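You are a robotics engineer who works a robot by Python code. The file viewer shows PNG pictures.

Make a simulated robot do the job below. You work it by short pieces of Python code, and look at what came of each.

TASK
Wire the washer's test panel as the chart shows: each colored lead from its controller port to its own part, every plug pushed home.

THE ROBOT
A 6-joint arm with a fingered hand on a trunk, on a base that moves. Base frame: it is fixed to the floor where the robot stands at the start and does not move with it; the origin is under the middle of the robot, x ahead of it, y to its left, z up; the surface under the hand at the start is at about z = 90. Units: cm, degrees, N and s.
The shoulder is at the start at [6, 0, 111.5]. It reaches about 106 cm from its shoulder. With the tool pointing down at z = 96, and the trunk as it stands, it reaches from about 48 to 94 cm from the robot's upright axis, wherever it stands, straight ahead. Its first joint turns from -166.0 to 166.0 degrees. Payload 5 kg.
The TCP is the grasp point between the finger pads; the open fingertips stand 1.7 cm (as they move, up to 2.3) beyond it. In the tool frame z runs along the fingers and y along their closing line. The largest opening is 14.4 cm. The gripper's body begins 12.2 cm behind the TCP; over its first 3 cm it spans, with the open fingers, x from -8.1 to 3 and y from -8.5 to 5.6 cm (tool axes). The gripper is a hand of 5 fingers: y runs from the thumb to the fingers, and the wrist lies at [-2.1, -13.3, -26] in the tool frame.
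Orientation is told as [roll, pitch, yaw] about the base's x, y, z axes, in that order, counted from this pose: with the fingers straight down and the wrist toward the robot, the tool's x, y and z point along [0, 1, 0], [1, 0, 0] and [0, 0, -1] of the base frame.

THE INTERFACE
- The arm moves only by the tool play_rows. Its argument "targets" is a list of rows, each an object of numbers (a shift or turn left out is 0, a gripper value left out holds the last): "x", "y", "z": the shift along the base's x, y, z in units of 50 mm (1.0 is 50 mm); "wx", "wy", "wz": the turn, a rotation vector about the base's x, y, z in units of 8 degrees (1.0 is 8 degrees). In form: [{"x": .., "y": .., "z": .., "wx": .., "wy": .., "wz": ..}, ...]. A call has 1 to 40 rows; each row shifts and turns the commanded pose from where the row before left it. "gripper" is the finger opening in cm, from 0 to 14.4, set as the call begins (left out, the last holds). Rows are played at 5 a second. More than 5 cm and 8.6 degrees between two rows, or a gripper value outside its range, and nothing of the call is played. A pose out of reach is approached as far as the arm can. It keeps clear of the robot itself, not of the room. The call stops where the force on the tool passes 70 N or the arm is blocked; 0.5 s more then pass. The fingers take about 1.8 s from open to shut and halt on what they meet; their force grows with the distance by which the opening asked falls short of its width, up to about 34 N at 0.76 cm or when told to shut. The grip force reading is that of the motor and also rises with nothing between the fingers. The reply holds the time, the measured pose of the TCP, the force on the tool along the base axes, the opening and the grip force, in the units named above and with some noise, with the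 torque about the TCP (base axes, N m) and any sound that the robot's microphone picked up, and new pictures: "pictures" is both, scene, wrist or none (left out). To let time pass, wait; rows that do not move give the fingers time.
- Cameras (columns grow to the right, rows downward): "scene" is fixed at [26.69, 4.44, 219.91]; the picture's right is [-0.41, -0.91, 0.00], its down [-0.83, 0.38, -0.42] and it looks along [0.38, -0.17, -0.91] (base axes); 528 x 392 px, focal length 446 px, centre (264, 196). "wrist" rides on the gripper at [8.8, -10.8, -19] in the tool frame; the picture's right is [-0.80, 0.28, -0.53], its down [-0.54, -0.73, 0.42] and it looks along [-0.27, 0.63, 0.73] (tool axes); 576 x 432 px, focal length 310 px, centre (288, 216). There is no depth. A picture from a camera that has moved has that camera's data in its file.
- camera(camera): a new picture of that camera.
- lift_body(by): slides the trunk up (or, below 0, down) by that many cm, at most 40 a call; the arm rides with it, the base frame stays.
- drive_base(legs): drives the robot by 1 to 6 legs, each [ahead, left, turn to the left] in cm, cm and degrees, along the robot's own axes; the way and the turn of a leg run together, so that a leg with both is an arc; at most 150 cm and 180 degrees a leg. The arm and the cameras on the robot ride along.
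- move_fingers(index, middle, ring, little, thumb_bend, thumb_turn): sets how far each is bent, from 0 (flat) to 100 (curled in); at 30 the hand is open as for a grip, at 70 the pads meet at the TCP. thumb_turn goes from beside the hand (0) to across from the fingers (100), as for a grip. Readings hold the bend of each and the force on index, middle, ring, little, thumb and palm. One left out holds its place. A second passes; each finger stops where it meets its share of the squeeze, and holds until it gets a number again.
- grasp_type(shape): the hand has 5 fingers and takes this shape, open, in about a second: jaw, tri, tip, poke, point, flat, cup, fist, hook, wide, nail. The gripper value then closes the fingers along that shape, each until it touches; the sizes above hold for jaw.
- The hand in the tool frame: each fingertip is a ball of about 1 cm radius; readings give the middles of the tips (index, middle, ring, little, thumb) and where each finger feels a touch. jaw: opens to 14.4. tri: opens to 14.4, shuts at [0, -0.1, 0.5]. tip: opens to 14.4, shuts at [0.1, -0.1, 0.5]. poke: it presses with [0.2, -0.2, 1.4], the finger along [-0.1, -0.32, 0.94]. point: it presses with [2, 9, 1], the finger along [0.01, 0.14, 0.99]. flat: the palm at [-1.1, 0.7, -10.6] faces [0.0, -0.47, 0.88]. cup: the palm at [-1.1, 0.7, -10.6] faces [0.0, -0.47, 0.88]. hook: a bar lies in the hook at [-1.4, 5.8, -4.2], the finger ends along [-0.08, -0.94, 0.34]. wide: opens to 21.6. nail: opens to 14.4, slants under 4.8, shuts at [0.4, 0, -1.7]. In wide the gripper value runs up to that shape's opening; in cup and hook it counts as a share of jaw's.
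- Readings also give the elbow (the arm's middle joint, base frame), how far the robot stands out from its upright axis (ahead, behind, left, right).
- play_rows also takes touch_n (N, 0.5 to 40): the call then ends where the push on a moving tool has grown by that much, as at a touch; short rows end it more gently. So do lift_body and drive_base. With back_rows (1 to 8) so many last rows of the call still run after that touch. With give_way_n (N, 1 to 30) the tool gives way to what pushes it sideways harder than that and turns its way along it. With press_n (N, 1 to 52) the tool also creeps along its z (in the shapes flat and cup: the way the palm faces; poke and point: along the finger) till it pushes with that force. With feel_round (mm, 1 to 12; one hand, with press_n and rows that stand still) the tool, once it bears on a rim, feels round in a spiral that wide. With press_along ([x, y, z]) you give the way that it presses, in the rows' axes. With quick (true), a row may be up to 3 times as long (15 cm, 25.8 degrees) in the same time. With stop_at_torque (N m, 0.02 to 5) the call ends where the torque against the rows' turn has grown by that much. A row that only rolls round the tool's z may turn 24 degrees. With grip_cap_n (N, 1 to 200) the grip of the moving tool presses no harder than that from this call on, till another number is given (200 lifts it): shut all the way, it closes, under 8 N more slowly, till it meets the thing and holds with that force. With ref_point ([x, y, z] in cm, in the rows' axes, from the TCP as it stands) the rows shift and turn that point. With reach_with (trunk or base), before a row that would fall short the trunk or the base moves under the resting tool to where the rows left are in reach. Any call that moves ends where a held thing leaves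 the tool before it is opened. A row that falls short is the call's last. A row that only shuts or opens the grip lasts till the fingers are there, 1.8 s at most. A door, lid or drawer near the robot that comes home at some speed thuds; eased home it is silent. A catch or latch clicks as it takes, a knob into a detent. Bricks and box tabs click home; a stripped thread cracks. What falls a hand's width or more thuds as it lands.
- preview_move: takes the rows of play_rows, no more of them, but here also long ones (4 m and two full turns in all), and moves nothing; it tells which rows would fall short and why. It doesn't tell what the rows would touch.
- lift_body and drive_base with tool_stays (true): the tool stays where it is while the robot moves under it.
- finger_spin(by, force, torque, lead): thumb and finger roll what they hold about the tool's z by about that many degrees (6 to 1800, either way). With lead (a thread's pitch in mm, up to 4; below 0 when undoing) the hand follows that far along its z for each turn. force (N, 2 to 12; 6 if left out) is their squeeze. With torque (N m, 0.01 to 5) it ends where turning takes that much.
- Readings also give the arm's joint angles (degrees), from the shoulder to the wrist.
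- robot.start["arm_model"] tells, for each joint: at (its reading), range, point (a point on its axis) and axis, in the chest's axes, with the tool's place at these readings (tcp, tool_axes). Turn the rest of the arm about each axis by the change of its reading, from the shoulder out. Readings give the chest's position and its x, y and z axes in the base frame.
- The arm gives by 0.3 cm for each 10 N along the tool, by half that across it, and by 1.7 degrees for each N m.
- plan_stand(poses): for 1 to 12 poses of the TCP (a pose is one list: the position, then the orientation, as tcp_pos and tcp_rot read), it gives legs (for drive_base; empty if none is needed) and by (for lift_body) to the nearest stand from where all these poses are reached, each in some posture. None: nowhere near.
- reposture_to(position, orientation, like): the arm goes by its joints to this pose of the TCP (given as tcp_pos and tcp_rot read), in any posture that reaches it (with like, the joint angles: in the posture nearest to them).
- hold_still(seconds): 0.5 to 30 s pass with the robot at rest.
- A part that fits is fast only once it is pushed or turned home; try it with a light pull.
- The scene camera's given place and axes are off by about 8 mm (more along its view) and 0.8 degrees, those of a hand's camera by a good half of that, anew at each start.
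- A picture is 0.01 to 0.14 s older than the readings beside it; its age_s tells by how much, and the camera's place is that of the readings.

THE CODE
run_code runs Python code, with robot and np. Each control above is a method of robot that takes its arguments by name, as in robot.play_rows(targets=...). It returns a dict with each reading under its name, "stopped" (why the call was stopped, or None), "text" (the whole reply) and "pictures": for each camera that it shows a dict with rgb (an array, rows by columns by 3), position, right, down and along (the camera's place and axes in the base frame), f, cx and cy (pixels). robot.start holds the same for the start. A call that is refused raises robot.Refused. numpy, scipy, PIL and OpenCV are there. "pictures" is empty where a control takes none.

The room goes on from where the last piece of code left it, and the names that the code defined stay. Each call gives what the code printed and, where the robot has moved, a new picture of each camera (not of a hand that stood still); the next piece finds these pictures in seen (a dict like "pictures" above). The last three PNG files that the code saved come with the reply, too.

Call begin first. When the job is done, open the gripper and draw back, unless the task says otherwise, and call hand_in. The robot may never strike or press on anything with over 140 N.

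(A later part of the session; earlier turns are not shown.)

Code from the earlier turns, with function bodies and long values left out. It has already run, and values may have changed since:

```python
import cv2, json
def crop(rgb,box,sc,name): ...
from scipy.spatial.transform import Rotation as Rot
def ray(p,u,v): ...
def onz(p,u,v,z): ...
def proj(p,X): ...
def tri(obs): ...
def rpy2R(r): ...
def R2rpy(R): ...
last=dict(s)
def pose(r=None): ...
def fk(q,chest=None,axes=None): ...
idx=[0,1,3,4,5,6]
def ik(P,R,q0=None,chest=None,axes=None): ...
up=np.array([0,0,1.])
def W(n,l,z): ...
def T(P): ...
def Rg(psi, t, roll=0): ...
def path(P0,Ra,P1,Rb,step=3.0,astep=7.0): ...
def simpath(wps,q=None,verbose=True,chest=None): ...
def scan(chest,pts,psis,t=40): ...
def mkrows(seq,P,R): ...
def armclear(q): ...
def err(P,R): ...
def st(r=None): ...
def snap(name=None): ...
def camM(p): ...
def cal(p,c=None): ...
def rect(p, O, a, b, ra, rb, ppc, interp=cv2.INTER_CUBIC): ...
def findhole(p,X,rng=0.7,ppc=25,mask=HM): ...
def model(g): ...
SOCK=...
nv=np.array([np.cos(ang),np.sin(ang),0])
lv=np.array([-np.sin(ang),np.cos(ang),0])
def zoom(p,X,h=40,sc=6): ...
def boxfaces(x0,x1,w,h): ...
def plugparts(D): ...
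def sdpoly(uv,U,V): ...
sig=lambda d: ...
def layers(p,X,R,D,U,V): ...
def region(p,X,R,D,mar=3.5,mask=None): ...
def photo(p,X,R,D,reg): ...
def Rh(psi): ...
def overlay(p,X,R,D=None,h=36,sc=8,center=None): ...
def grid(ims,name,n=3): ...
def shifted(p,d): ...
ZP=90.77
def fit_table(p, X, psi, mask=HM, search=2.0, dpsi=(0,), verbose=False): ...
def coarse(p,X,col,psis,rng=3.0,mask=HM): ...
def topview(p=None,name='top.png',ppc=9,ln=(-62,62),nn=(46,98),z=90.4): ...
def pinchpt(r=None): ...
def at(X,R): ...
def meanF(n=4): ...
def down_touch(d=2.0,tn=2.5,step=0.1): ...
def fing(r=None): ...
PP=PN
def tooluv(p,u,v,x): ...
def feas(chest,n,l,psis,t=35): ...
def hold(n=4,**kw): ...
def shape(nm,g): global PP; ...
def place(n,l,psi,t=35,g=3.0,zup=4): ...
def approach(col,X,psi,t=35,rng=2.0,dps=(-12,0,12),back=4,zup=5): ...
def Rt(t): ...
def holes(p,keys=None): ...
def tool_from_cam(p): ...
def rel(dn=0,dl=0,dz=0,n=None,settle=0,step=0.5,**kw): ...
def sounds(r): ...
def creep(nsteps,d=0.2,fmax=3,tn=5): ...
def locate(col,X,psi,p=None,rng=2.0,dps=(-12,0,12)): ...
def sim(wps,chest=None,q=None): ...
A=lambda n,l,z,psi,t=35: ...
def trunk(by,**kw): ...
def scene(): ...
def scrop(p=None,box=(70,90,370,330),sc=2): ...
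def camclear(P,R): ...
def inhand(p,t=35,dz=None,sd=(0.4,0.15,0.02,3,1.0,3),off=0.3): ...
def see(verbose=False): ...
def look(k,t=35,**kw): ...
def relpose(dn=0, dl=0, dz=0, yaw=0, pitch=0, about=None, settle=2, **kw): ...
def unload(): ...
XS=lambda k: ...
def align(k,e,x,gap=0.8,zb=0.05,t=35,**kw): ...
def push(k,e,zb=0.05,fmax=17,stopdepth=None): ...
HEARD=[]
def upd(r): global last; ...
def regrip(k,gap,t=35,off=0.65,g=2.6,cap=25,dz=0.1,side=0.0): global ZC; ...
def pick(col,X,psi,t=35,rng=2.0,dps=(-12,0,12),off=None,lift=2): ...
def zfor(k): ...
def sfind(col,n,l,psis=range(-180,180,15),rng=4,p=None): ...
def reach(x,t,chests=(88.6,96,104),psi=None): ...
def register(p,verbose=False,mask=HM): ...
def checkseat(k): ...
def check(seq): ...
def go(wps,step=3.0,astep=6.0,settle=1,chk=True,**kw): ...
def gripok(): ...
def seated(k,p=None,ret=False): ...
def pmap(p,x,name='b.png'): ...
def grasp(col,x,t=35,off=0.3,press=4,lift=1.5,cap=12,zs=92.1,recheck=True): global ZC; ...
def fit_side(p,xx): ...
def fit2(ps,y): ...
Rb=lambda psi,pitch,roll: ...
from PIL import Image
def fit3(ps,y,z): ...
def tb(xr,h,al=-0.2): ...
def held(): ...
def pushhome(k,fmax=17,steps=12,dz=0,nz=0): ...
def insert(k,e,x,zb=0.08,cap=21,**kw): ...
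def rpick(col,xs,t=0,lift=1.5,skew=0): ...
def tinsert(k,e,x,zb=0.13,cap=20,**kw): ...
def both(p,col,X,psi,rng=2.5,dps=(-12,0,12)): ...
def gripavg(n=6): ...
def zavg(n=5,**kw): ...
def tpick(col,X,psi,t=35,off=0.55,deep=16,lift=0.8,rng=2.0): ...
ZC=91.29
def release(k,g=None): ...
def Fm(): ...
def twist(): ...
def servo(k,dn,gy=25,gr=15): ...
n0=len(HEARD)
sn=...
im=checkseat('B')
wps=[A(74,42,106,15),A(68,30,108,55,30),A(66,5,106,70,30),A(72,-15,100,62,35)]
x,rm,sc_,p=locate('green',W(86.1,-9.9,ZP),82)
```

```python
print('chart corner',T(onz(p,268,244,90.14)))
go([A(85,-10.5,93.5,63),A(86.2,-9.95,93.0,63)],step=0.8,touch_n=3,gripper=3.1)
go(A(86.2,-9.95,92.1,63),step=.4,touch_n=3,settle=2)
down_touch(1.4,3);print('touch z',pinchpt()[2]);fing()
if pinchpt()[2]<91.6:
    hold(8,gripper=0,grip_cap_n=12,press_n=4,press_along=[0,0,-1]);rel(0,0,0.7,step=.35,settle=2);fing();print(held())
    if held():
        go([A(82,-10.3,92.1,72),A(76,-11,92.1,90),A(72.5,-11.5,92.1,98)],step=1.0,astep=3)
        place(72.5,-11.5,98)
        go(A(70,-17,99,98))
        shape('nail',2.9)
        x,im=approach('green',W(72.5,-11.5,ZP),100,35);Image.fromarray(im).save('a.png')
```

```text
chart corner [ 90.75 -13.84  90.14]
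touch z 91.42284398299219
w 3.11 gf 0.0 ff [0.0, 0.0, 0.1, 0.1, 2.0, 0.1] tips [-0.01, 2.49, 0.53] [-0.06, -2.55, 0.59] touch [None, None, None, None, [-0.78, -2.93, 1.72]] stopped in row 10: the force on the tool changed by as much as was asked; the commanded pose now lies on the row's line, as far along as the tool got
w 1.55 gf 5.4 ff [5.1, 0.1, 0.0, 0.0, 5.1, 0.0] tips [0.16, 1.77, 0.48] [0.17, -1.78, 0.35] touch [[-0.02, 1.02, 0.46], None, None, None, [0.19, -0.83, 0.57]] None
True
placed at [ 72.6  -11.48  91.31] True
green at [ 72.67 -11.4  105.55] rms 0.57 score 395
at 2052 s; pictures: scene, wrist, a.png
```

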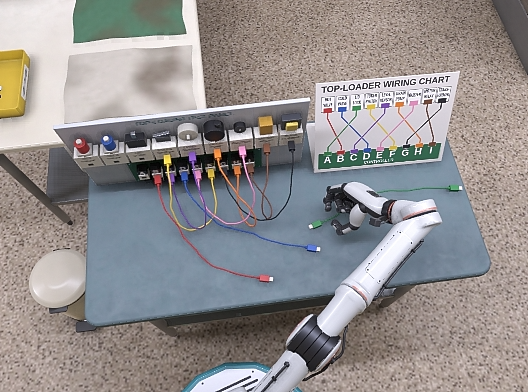

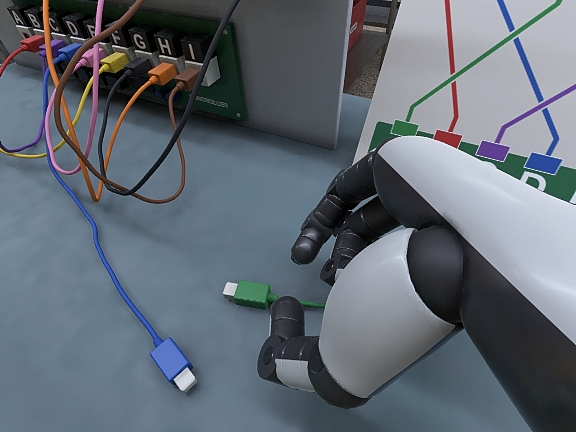

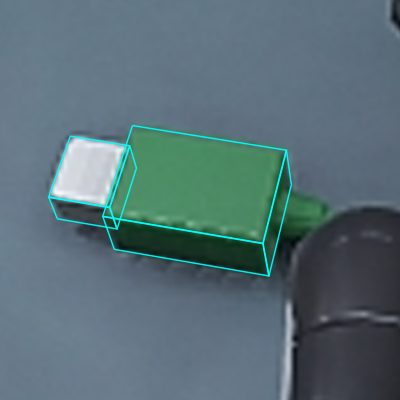

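```python
c0=np.array(last['chest position']);print(c0,last['trunk travel left (down, up)'])
def simq(wps,chest,q,P,R):
    for P1,R1 in wps:
        em=0;m5=999;jump=0;q2m=999
        for pp,rr in path(P,R,P1,R1,2,4):
            q2,e=ik(pp,rr,q,chest);jump=max(jump,np.abs(q2-q).max());q=q2;em=max(em,e);m5=min(m5,abs(q[5]));q2m=min(q2m,q[1])
        P,R=P1,R1;print(T(P1+R1@PP),'q',np.round(q[idx]),'err',round(em,2),'m5',round(m5),'jump',round(jump),'q2min',round(q2m))
    return q,P,R
q=np.array(last['joint angles'],float);P,R=pose()
q,P,R=simq([A(72,-12,109,92)],c0,q,P,R);P=P+up*19;c1=c0+up*19
q,P,R=simq([A(70,-11,135,90),A(67,-10,141,90),A(65,5,141,90),A(65,25,141,90),A(66,45,141,90),A(70,54,141,70),A(78,54,141,30),A(83,52,140,10),A(82,52.5,136,10),A(72,53,131,10),A(67,53,125,5)],c1,q,P,R)
P=P-up*16;c2=c1-up*16
q,P,R=simq([A(67,45,107,0),A(70,41,101,0),A(75,41,95,0),A(79,41,91.3,0)],c2,q,P,R)
```

```text
[16.03 17.87 97.62] [-38.7, 20.3]
[ 72. -12. 109.] q [ 66.  42.  44.  13. 112. -74.] err 0.0 m5 112 jump 3 q2min 42
[ 70. -11. 135.] q [ 67.  39.  40.  10. 118. -71.] err 0.0 m5 113 jump 2 q2min 39
[ 67. -10. 141.] q [ 69.  37.  34.   5. 128. -72.] err 0.0 m5 120 jump 3 q2min 37
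[ 65.   5. 141.] q [ 60.   9.  75.  15. 106. -64.] err 0.0 m5 106 jump 9 q2min 9
[ 65.  25. 141.] q [ 38. -10.  95.  19.  84. -40.] err 0.0 m5 84 jump 3 q2min -10
[ 66.  45. 141.] q [  7. -12.  97.  10.  62.  -4.] err 0.0 m5 62 jump 4 q2min -13
[ 70.  54. 141.] q [-13.  -5.  91. -27.  55.  51.] err 0.0 m5 53 jump 12 q2min -12
[ 78.  54. 141.] q [-23.  16.  65. -70.  90.  87.] err 0.0 m5 56 jump 7 q2min -4
[ 83.  52. 140.] q [-23.  37.  35. -88. 117.  81.] err 0.0 m5 94 jump 9 q2min 19
[ 82.   52.5 136. ] q [-23.  32.  50. -84. 109.  93.] err 0.0 m5 109 jump 6 q2min 32
[ 72.  53. 131.] q [-30.  17.  79. -82. 104. 110.] err 0.0 m5 104 jump 6 q2min 17
[ 67.  53. 125.] q [-35.  15.  90. -82. 105. 122.] err 0.0 m5 104 jump 3 q2min 15
[ 67.  45. 107.] q [-29.   9. 100. -80. 100. 127.] err 0.0 m5 100 jump 2 q2min 9
[ 70.  41. 101.] q [-23.  11. 106. -78.  88. 136.] err 0.0 m5 88 jump 3 q2min 9
[75. 41. 95.] q [-20.  21. 102. -78.  81. 141.] err 0.0 m5 81 jump 3 q2min 13
[79.  41.  91.3] q [-17.  28.  96. -78.  77. 143.] err 0.0 m5 77 jump 3 q2min 23
at 2052 s; pictures: none, as the robot has not moved
```

```python
p0=grasp('green',x,35,cap=22,press=5,lift=2,off=0.55)
ok=gripok();print(ok);x0,X,R=inhand(p0,35,dz=ZP-ZC);print('on table',x0)
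if ok[0] and ZC<91.25:
    go([A(71.5,-12,100,90),A(70,-13,109,78)],step=1.2,astep=4);print(held(),gripok())
    trunk(19,touch_n=6);print(held(),gripok());ims=[scrop(box=(200,100,500,330),sc=2)]
    go([A(69,-13,135,75),A(67,-13,141.5,75)],step=0.6,settle=10);print(held(),gripok())
    ims.append(scrop(box=(200,100,500,330),sc=2));grid(ims,'s.png')
```

```text
recheck [-0.02  0.18] 0.5 0.61 437
touch z 91.18 closed z 91.07 w 1.13
w 1.09 gf 9.5 ff [10.8, 0.1, 0.0, 0.0, 10.7, 0.1] tips [0.4, 1.43, -1.5] [0.24, -1.91, -1.8] touch [[0.29, 0.75, -1.48], None, None, None, [0.31, -1.11, -1.73]] None
(True, array([0.02, 0.07]))
on table [ 0.63  0.19 -0.3   1.5  -0.14  4.28]
True (True, array([-0.11,  0.08]))
True (True, array([-0.07,  0.02]))
True (True, array([-0.1 ,  0.06]))
at 2088 s; pictures: scene, wrist, s.png
```

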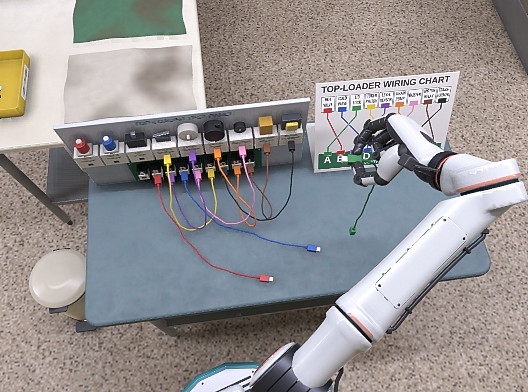

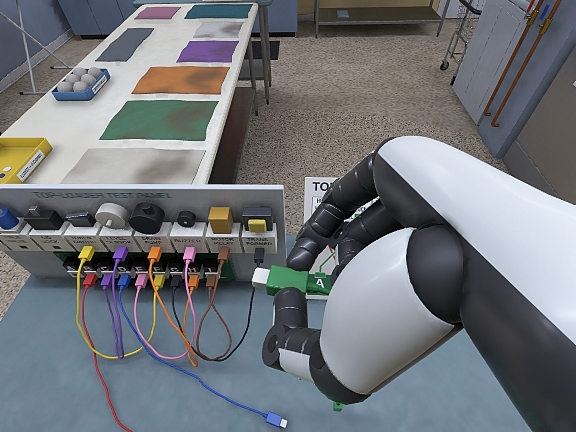

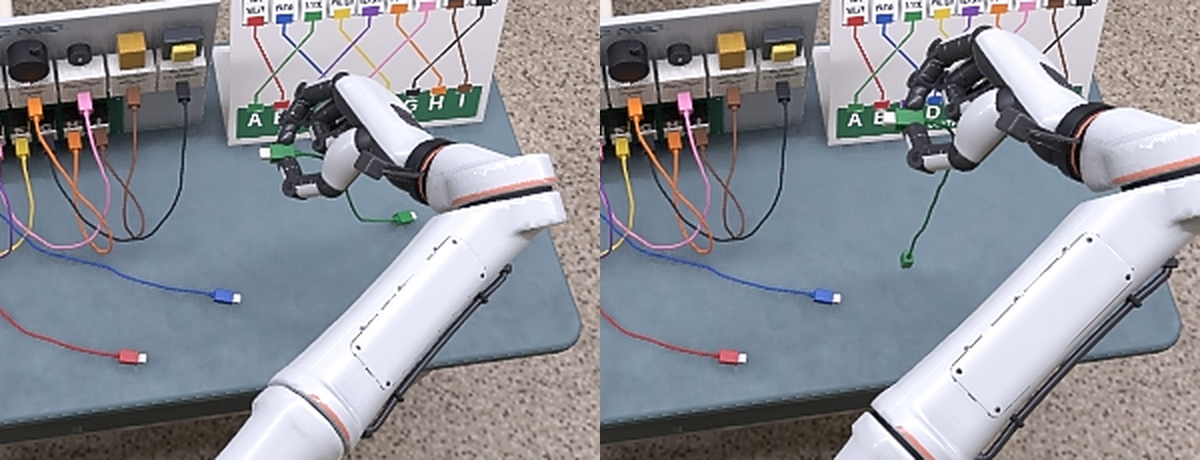

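```python
go([A(66,-5,141.5,78),A(65.5,10,141.5,85),A(65.5,28,141.5,88),A(67,45,141.5,85),A(71,54,141.5,65),A(78,54,141,30),A(83,52.5,140,10)],step=0.8,astep=3,settle=15);print(held(),gripok())
p=see();s=scene()
# triangulate the hanging plug
def gblob(p,X,h=40):
    u,v=proj(p,X).astype(int);im=p['rgb'].astype(int);m=(im[...,1]-im[...,0]>35)&(im[...,1]-im[...,2]>20)
    mm=np.zeros_like(m);mm[max(v-h,0):v+h,max(u-h,0):u+h]=1;m=cv2.morphologyEx((m&mm).astype(np.uint8),cv2.MORPH_OPEN,np.ones((4,4)))
    ys,xs=np.nonzero(m);return (xs.mean()+.5,ys.mean()+.5) if len(xs) else None
b=gblob(p,W(76.5,51.5,95));print(b, b and T(onz(p,*b,96)))
im=rect(p,W(76.5,51.5,96.5),-lv,-nv,(-7,7),(-7,7),40)
grid([im[:560,:560],zoom(s,W(76.5,51.5,95),35,8)],'a.png')
```

```text
True (True, array([0.01, 0.04]))
(np.float64(335.47727272727275), np.float64(415.29545454545456)) [76.23 50.48 96.  ]
at 2118 s; pictures: scene, wrist, a.png
```

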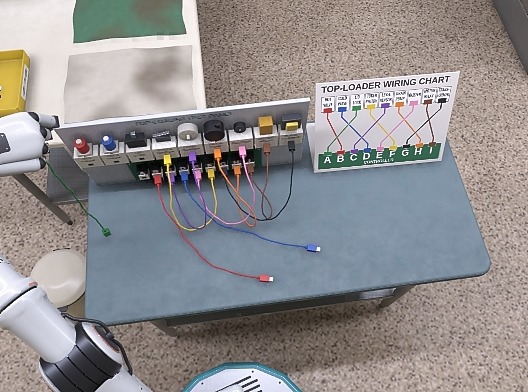

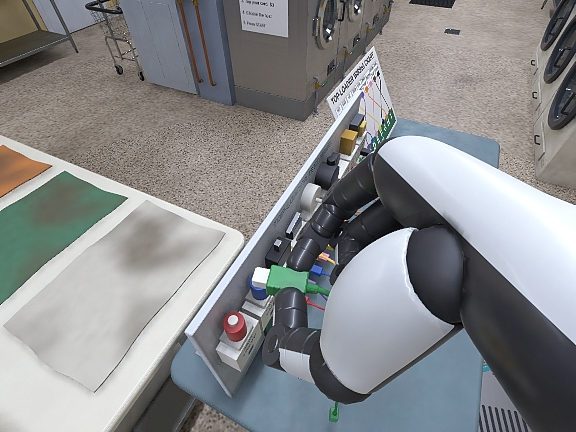

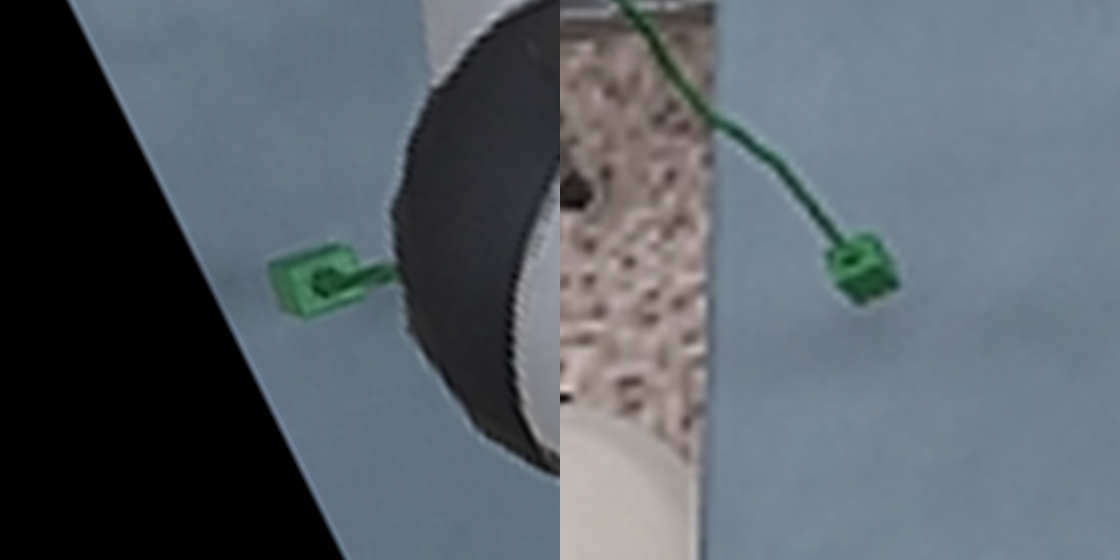

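```python
wps=[A(84.8,53.8,138.5,8),A(84.5,53.6,136.5,8),A(79.5,52.5,134,8),A(72.5,51.5,129,6),A(66.5,50,123.5,4),A(63,45.5,118.5,0),A(64.5,41,113.5,0)]
sim(wps+[A(69.5,40,106.5,0),A(74,40.5,99,0),A(78,41.3,92.3,0)])
go(wps,step=0.7,astep=3,settle=3);print(held(),gripok())
p=see();Image.fromarray(scrop(box=(40,130,280,330),sc=4)).save('s.png')
```

```text
[ 84.8  53.8 138.5] q [-23.  51.  14. -95. 127.  71.] err 0.0 m5 121 jump 13
[ 84.5  53.6 136.5] q [-23.  41.  33. -88. 117.  85.] err 0.0 m5 117 jump 13
[ 79.5  52.5 134. ] q [-25.  27.  60. -83. 108. 100.] err 0.0 m5 108 jump 11
[ 72.5  51.5 129. ] q [-29.  17.  81. -82. 104. 114.] err 0.0 m5 104 jump 5
[ 66.5  50.  123.5] q [-33.  11.  97. -80. 101. 126.] err 0.0 m5 101 jump 3
[ 63.   45.5 118.5] q [-33.   7. 109. -78.  98. 136.] err 0.0 m5 98 jump 3
[ 64.5  41.  113.5] q [-27.   7. 117. -77.  87. 144.] err 0.0 m5 87 jump 3
[ 69.5  40.  106.5] q [-22.  17. 114. -78.  77. 152.] err 0.0 m5 77 jump 2
[74.  40.5 99. ] q [-20.  30. 108. -80.  70. 159.] err 0.0 m5 70 jump 3
[78.  41.3 92.3] q [-18.  42.  99. -82.  67. 163.] err 0.0 m5 67 jump 3
True (True, array([-0.03,  0.26]))
at 2132 s; pictures: scene, wrist, s.png
```

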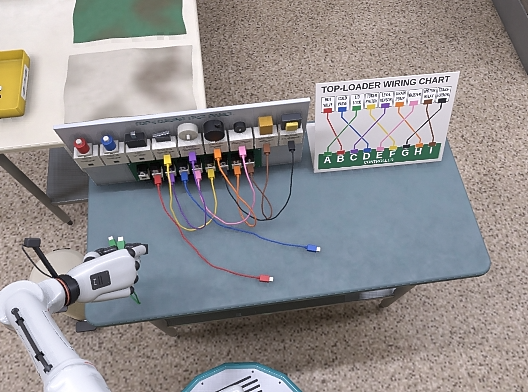

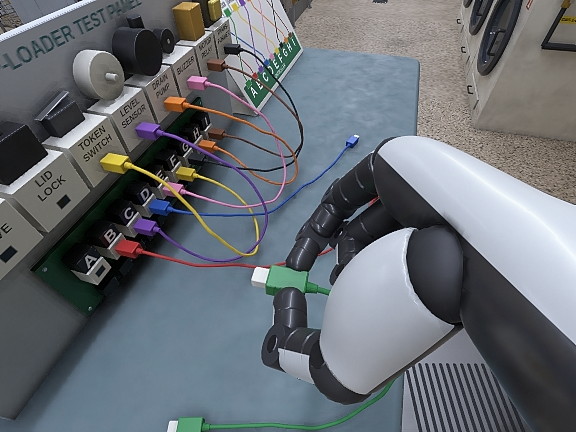

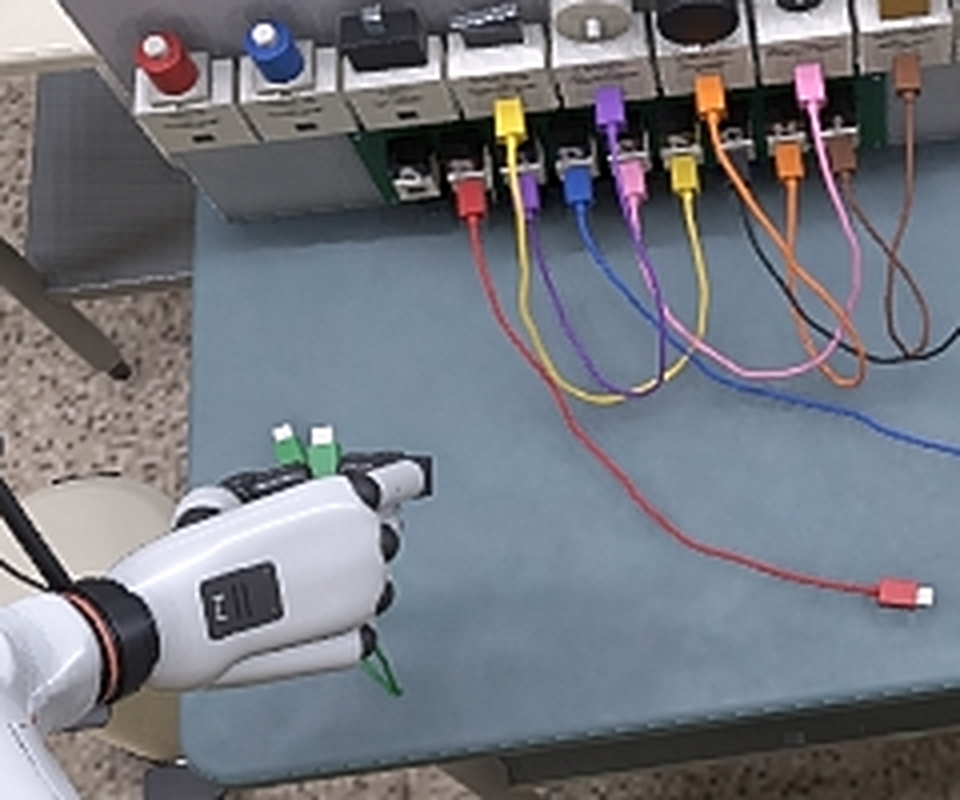

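```python
go([A(69,39,107.5,0)],step=0.7)
trunk(-19,tool_stays=True);print(held(),gripok(),last['chest position'],T(pinchpt()))
go([A(74,39.5,100,0),A(79,41,92.5,0)],step=0.7,settle=2);print(held(),gripok())
place(79,41,0,g=2.9)
go(A(74,43,100,5))
shape('tip',3.0)
x,im=approach('green',W(79.6,41,ZP),2,35);Image.fromarray(im).save('a.png')
Image.fromarray(scrop(box=(40,130,280,330),sc=4)).save('s.png')
```

```text
True (True, array([-0.11,  0.23])) [16.14, 18.1, 97.78] [ 69.08  39.09 107.81]
True (True, array([-0.19,  0.08]))
placed at [79.09 40.87 91.14] True
green at [79.57 40.9  22.4 ] rms 0.52 score 308
at 2159 s; pictures: scene, wrist, a.png, s.png
```

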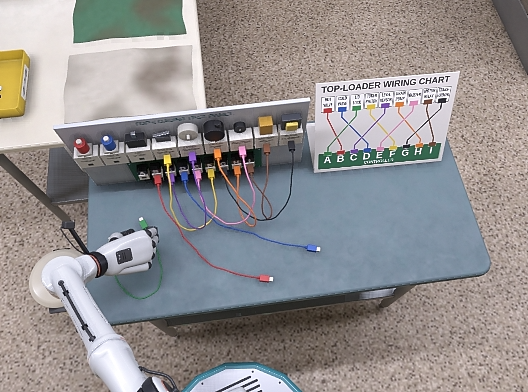

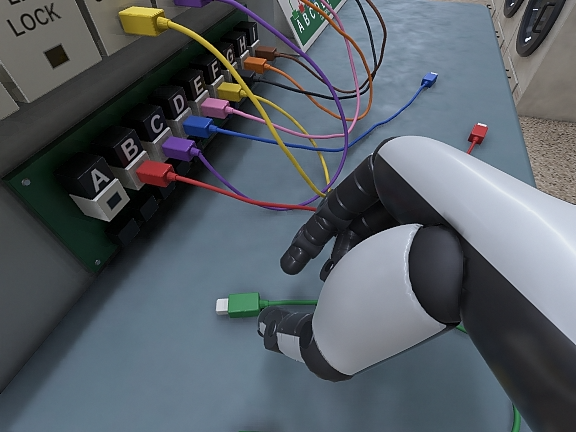

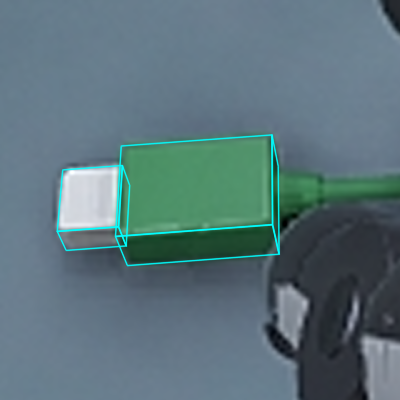

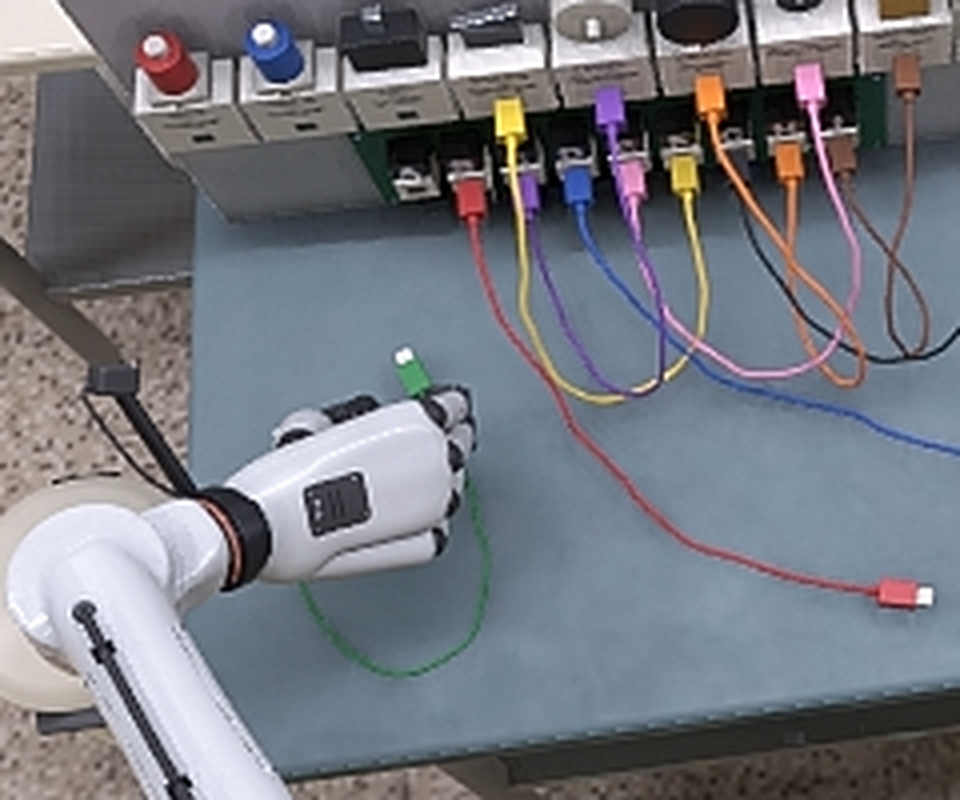

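```python
x,im=pick('green',W(x[0],x[1],ZP),x[2],lift=1.0,off=0.6)
print(gripok())
p=see(True);x0,X,R=inhand(p,dz=-0.57,off=0.55);print(x0)
ims=[im,overlay(p,X,R,h=40,sc=5)]
if ZC<91.42 and abs(x0[5])<5.5 and held():
    ZC=91.29
    go([A(81,40,96,8),A(83,38.8,zfor('A'),0)],step=1.0,astep=4);print(held(),gripok())
    go(A(85,38.6,zfor('A'),0),step=0.8,settle=2,touch_n=5)
    p,x,e,im=look('A',off=0.55);fing();st();print('free moment',T(last['moment']));ims.append(im[25:425,25:425])
grid(ims,'a.png')
```

```text
green at [79.55 40.89 22.08] rms 0.47 score 431
recheck [ 0.07 -0.08] 0.4 0.53 476
touch z 91.3 closed z 91.1 w 2.08
w 1.89 gf 6.0 ff [3.0, 0.0, 0.0, 0.0, 3.0, 0.0] tips [0.13, 1.67, 0.46] [-0.07, -1.93, 0.32] touch [[0.07, 0.84, 0.53], None, None, None, [-0.13, -0.93, 0.47]] None
on table [ 0.57 -0.01 -0.33 -0.35 -0.04  1.01]
(True, array([0.07, 0.15]))
reg 1 [0.05 0.05 0.03]
[ 0.55  0.02 -0.57 -3.06  0.07  5.51]
at 2172 s; pictures: scene, wrist, a.png
```

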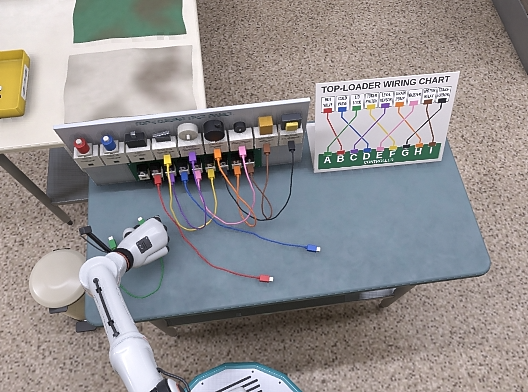

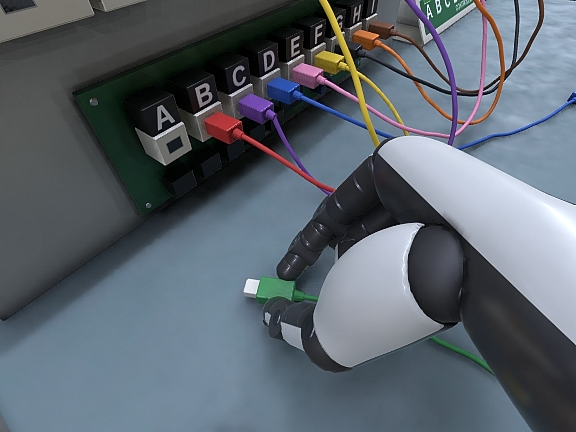

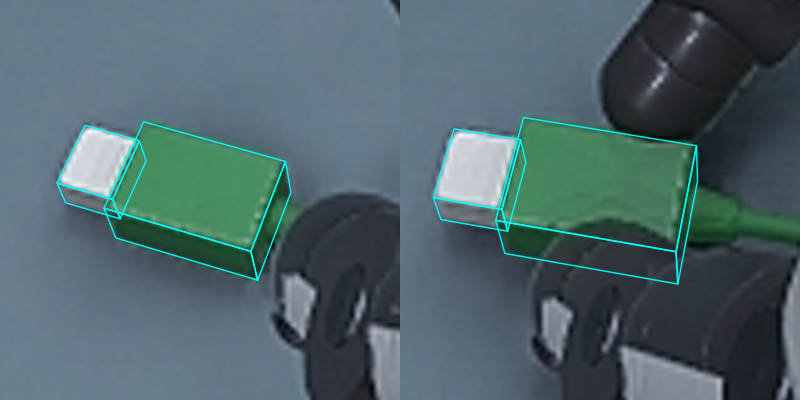

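```python
c=T(pinchpt());place(c[0],c[1],20,zup=2)
x,im=approach('green',W(c[0]+.5,c[1]+.2,ZP),22,35)
p0=grasp('green',x,35,cap=12,press=3,lift=1.0,off=0.6)
print(gripok())
p=see(True);x0,X,R=inhand(p,dz=-0.57,off=0.55);print(x0)
grid([im,overlay(p,X,R,h=40,sc=5)],'a.png')
```

```text
placed at [78.9  40.76 91.29] True
green at [79.62 40.88 23.18] rms 0.47 score 420
recheck [-0.08 -0.09] 0.5 0.58 470
touch z 91.42 closed z 91.28 w 1.5
w 1.43 gf 5.3 ff [4.4, 0.0, 0.1, 0.0, 4.3, 0.0] tips [0.11, 1.75, 0.58] [0.02, -1.69, 0.32] touch [[0.07, 1.09, 0.57], None, None, None, [0.0, -0.83, 0.52]] None
(True, array([-0.01,  0.2 ]))
reg 1 [ 0.    0.05 -0.03]
[ 0.5  -0.11 -0.57  0.31 -0.15  4.09]
at 2193 s; pictures: scene, wrist, a.png
```

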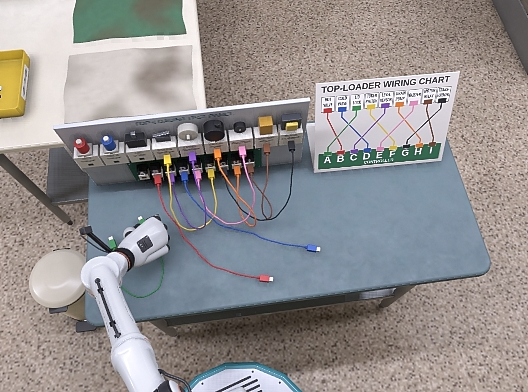

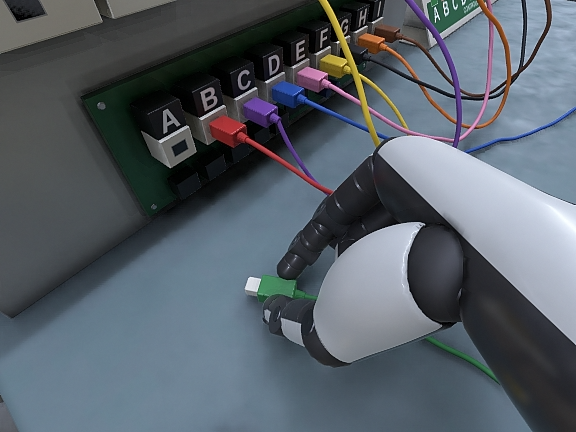

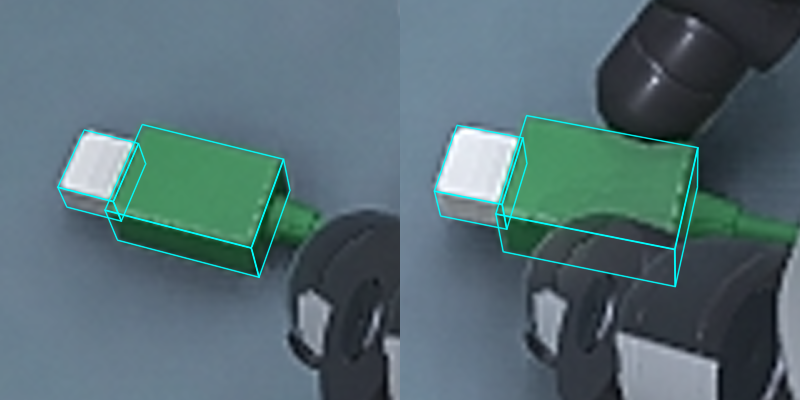

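```python
ZC=91.29
go([A(81,40,96,8),A(83,38.8,zfor('A'),-1)],step=1.0,astep=4);print(held(),gripok())
go(A(85,38.7,zfor('A'),-1),step=0.8,settle=3,touch_n=5)
p,x,e,im=look('A',off=0.55);fing();print('free moment',T(last['moment']));ims=[im[25:425,25:425]]
if held() and abs(x[5])<6 and abs(x[4])<6:
    p,x,e,im=align('A',e,x,zb=0.15,off=0.55);ims.append(im[25:425,25:425])
    out=push('A',e,zb=0.15,stopdepth=0.65);print('M',twist())
    p,x,e,im=look('A',off=0.55);ims.append(im[25:425,25:425])
grid(ims,'a.png')
```

```text
True (True, array([-0.02,  0.05]))
reg 3 [-0.01  0.06  0.03]
inhand [ 0.53 -0.15 -0.6  -0.57 -0.57  1.67] | nose-sock [-3.58 -0.13  0.07] | axis [0.86 0.72] | cam-read [0.06 0.05 0.23] | ff 4.9 4.7
w 1.63 gf 5.2 ff [4.9, 0.0, 0.1, 0.1, 4.7, 0.0] tips [0.11, 1.71, 0.58] [0.13, -1.68, 0.42] touch [[0.04, 1.02, 0.58], None, None, None, [0.01, -0.88, 0.48]] None
free moment [0.   0.   0.02]
reg 3 [-0.16 -0.02  0.03]
inhand [ 0.52 -0.13 -0.6  -2.68 -1.07  1.8 ] | nose-sock [-0.76 -0.    0.11] | axis [-0.01  1.5 ] | cam-read [ 0.06  0.03 -0.  ] | ff 4.6 4.6
-0.1:-0.0/0.0/-0.3 | 0.1:0.3/-0.1/0.1 | 0.3:4.3/-0.1/0.2 | 0.5:4.4/0.6/0.6 | 0.7:8.6/0.8/1.5
-> partial snap False [88.85 38.79 99.18]
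w 1.34 gf 11.9 ff [9.8, 0.1, 0.0, 0.0, 10.2, 0.0] tips [0.14, 1.62, 0.45] [-0.04, -1.49, 0.41] touch [[0.08, 1.24, 0.41], None, None, None, [-0.15, -0.6, 0.52]] None
M [-0.01  0.08 -0.  ]
reg 2 [ 0.04 -0.02 -0.03]
inhand [ 0.16 -0.33 -0.59 -2.42  1.45  1.82] | nose-sock [ 0.07 -0.14  0.06] | axis [-0.13 -1.39] | cam-read [0.07 0.04 0.02] | ff 9.7 10.3
at 2205 s; pictures: scene, wrist, a.png
```

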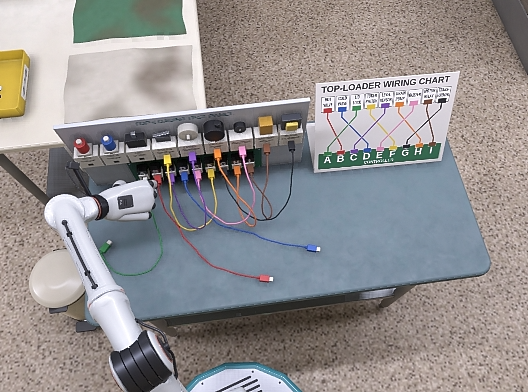

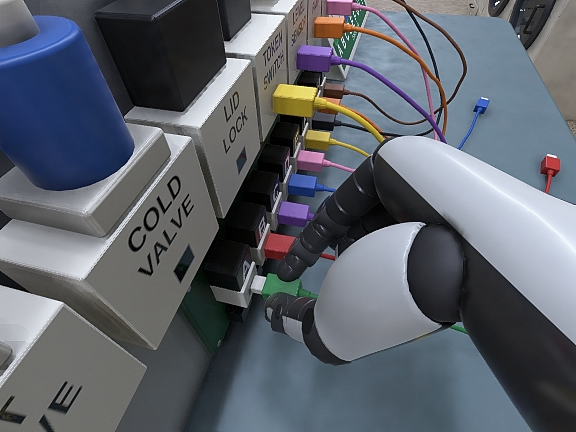

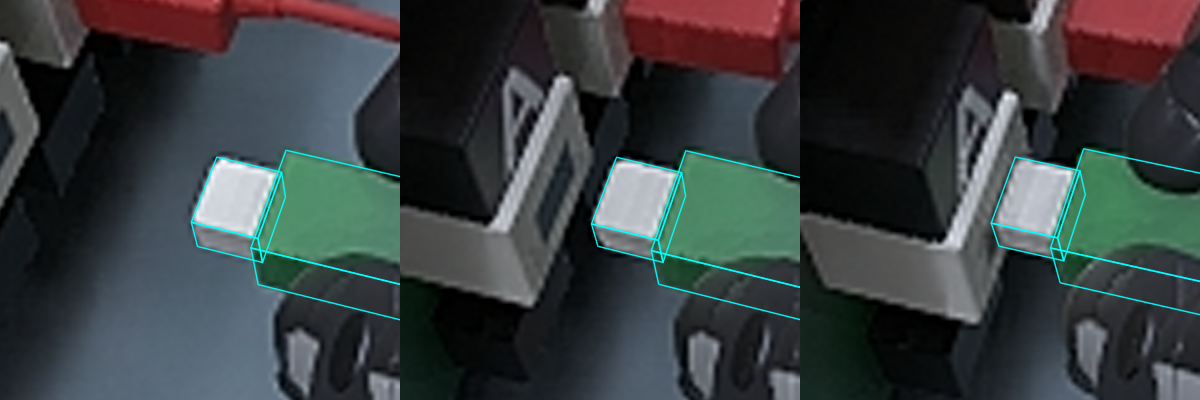

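```python
p_rim=p
r=rel(-0.9,0,0,step=.3,settle=3);fing();print(gripok())
p,x,e,im=look('A',off=0.2,sd=(0.4,0.3,0.02,3,2,3))
def holeov(p,k,X,R,h=24,sc=12):
    im=overlay(p,X,R,h=h,sc=sc,center=SOCK[k]).copy();u,v=proj(p,SOCK[k])
    q=(proj(p,np.array([SOCK[k]+lv*a*0.585+up*b*0.405 for a,b in((1,1),(1,-1),(-1,-1),(-1,1))]))-[u-h,v-h])*sc-.5
    cv2.polylines(im,[np.round(q*16).astype(np.int32)],True,(255,0,0),1,cv2.LINE_AA,4);return im
x_,X,R=inhand(p,off=0.2,sd=(0.4,0.3,0.02,3,2,3))
grid([holeov(p,'A',X,R),zoom(p_rim,SOCK['A'],24,12)],'a.png')
```

```text
w 1.44 gf 5.2 ff [4.0, 0.0, 0.0, 0.1, 4.1, 0.0] tips [0.14, 1.62, 0.45] [0.22, -1.61, 0.42] touch [[0.19, 1.13, 0.59], None, None, None, [0.2, -0.61, 0.44]] None
(True, array([0.14, 0.02]))
reg 2 [0.09 0.05 0.01]
inhand [ 0.44 -0.33 -0.6   0.39  0.23 -4.46] | nose-sock [-0.25 -0.57  0.16] | axis [-6.36 -0.12] | cam-read [-0.01 -0.02 -0.07] | ff 4.0 4.0
at 2207 s; pictures: scene, wrist, a.png
```

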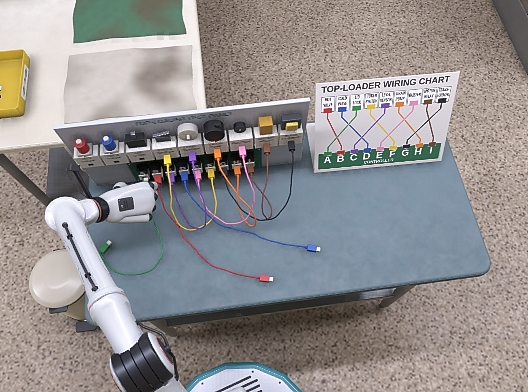

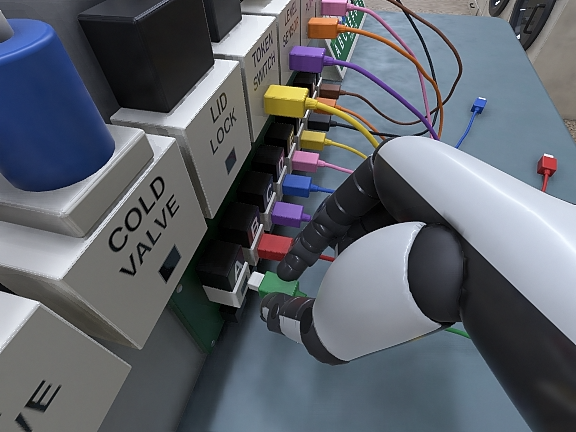

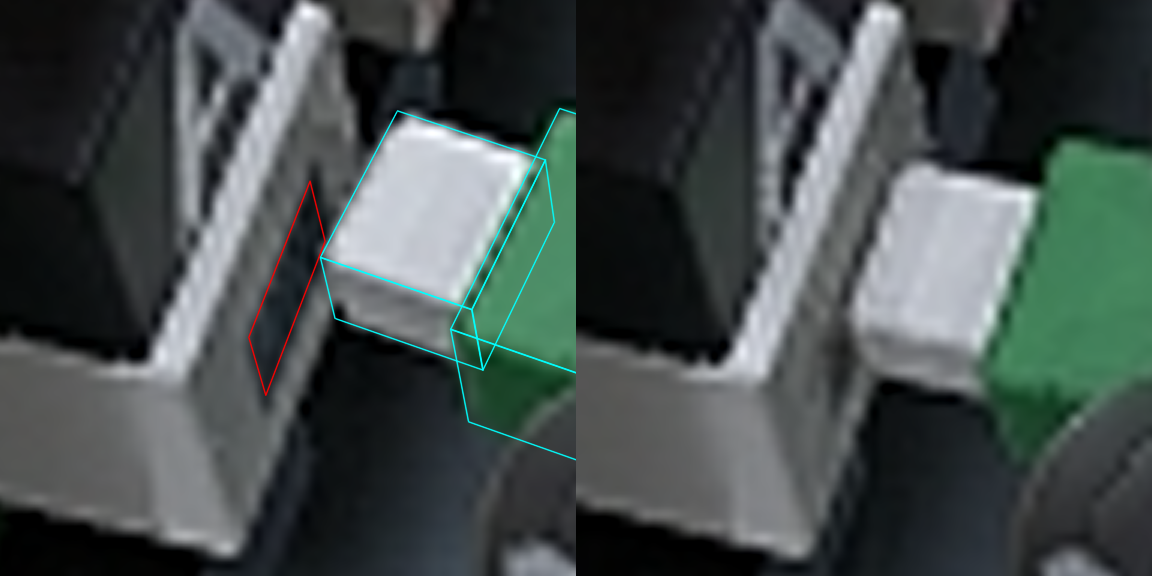

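```python
go([A(85,39.5,97,3),A(80,41,92.6,15)],step=0.8,astep=3);print(held())
place(80,41,15,zup=2)
x,im=approach('green',W(80.4,40.8,ZP),14,35)
p0=grasp('green',x,35,cap=12,press=4,lift=1.0,off=0.6)
print(gripok())
print('on table',inhand(p0,dz=-0.52,off=0.55,sd=(0.4,0.3,0.5,3,1,3))[0])
p=see(True);x0,X,R=inhand(p,dz=-0.57,off=0.55);print(x0)
print('free dz',inhand(p,dz=-0.52,off=0.55,sd=(0.4,0.3,0.5,3,1,3))[0]);D=gripavg(8)
grid([im,overlay(p,X,R,h=40,sc=5)],'a.png')
```

```text
True
placed at [80.01 40.79 91.47] True
green at [80.64 40.7  25.63] rms 0.46 score 457
recheck [-0.2   0.07] 0.6 0.61 436
touch z 91.48 closed z 91.35 w 1.59
w 1.39 gf 5.4 ff [3.9, 0.0, 0.0, 0.0, 3.8, 0.0] tips [0.09, 1.9, 0.59] [0.02, -1.69, 0.44] touch [[0.0, 1.11, 0.61], None, None, None, [-0.04, -0.78, 0.62]] None
(True, array([0.02, 0.18]))
on table [ 0.38  0.01 -0.13  1.27  0.35  3.19]
reg 1 [0.07 0.08 0.03]
[ 0.42 -0.14 -0.57  0.31 -0.02  4.08]
free dz [ 0.38 -0.07 -0.44  0.75  0.18  4.08]
touch idx [ 0.35 -1.11 -0.49] thumb [ 0.36  0.68 -0.49] tips [ 0.41 -1.9  -0.43] [ 0.27  1.69 -0.35]
at 2232 s; pictures: scene, wrist, a.png
```

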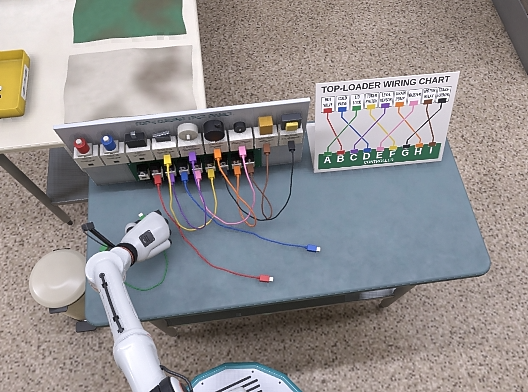

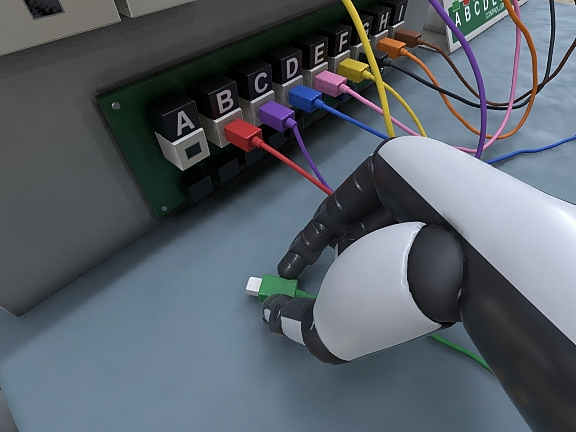

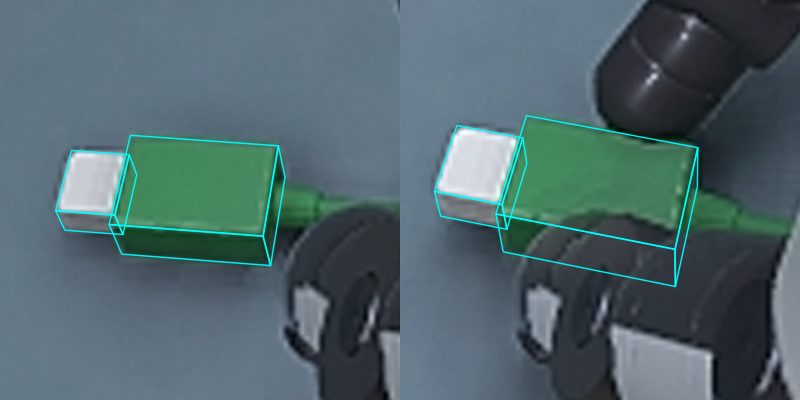

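```python
go([A(76,44,93,20),A(69,49,94.5,15)],step=1.0,astep=3,settle=2);print(held())
p=see();Image.fromarray(p['rgb']).resize((1152,864),Image.LANCZOS).save('w.png')
```

```text
True
at 2236 s; pictures: scene, wrist, w.png
```

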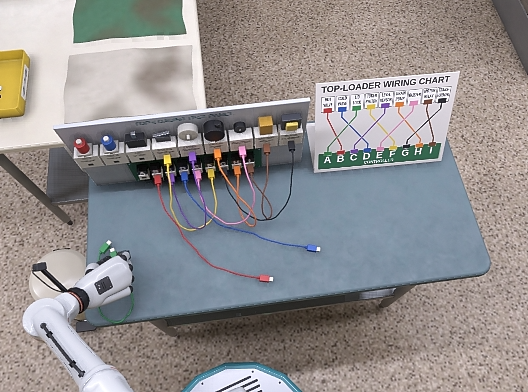

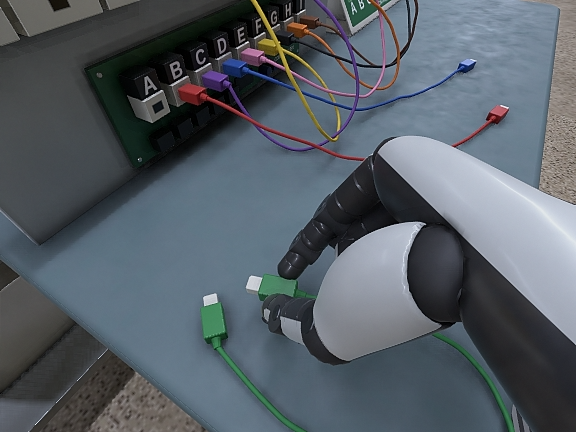

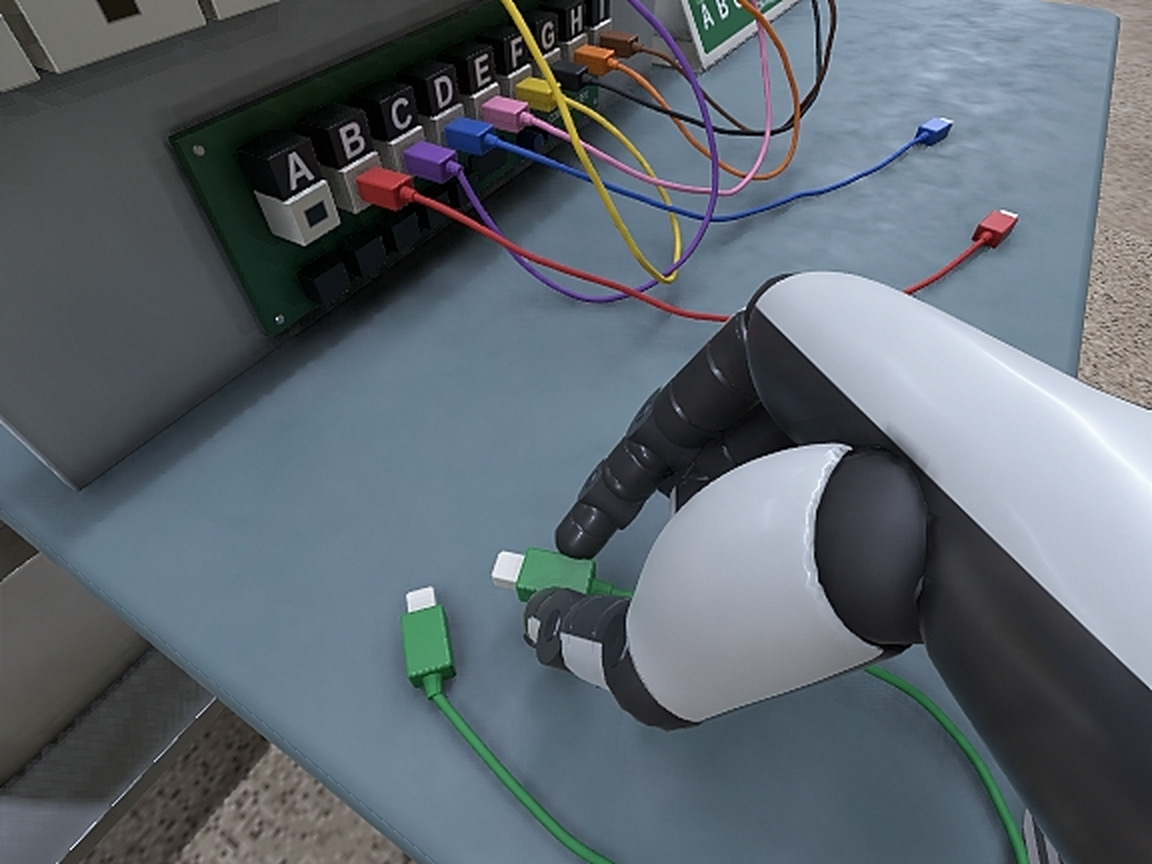

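```python
X=onz(p,213,321,91.2);print(T(X))
res=both(p,'green',W(*T(X)[:2],ZP),-48,rng=1.0)
xt=res[0][0]
sim([A(72,50,94.5,-20),A(xt[0],xt[1],94,xt[2]),A(xt[0],xt[1],92.3,xt[2])])
print(last["joints allow a turn about the tool's z of"])
```

```text
[73.6  52.63 91.2 ]
roll 0 [ 73.6   52.59 -42.19] 0.51
roll 90 [ 73.45  52.76 -42.69] 0.85
[72.  50.  94.5] q [-29.  34.  76. -83. 119. 132.] err 0.0 m5 83 jump 5
[73.6  52.59 94.  ] q [ -27.   55.   41. -110.  164.  105.] err 0.85 m5 125 jump 12
[73.6  52.59 92.3 ] q [ -27.   57.   40. -110.  164.  106.] err 0.4 m5 164 jump 2
[100.0, -90.0]
at 2236 s; pictures: a.png
```

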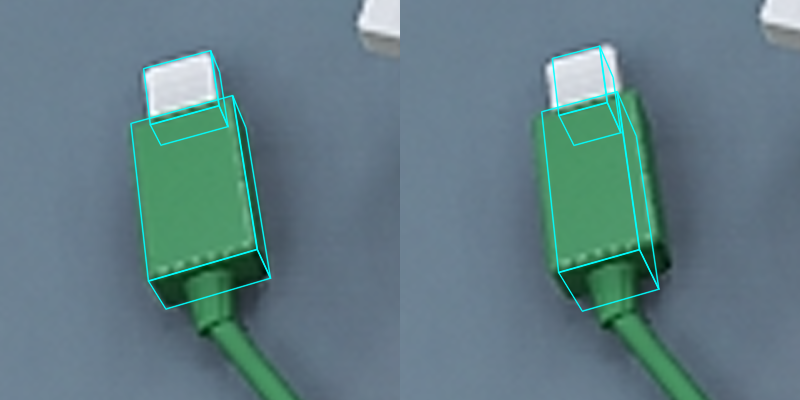

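```python
go([A(73,43,93,20),A(78,40.5,92.5,20)],step=0.8,astep=3);print(held())
place(78,40.5,20,zup=3)
go(A(69,50,97,-5),settle=2)
p=see();Image.fromarray(p['rgb']).resize((1152,864),Image.LANCZOS).save('w.png')
x,rm,sc_,p=locate('green',W(xt[0],xt[1],ZP),xt[2],p=p,dps=(-20,-10,0,10,20));print(x,rm,sc_)
```

```text
True
placed at [77.98 40.44 91.29] True
[ 73.7   52.93 -51.61] 0.5204399569905233 300.28223
at 2249 s; pictures: scene, wrist, w.png
```

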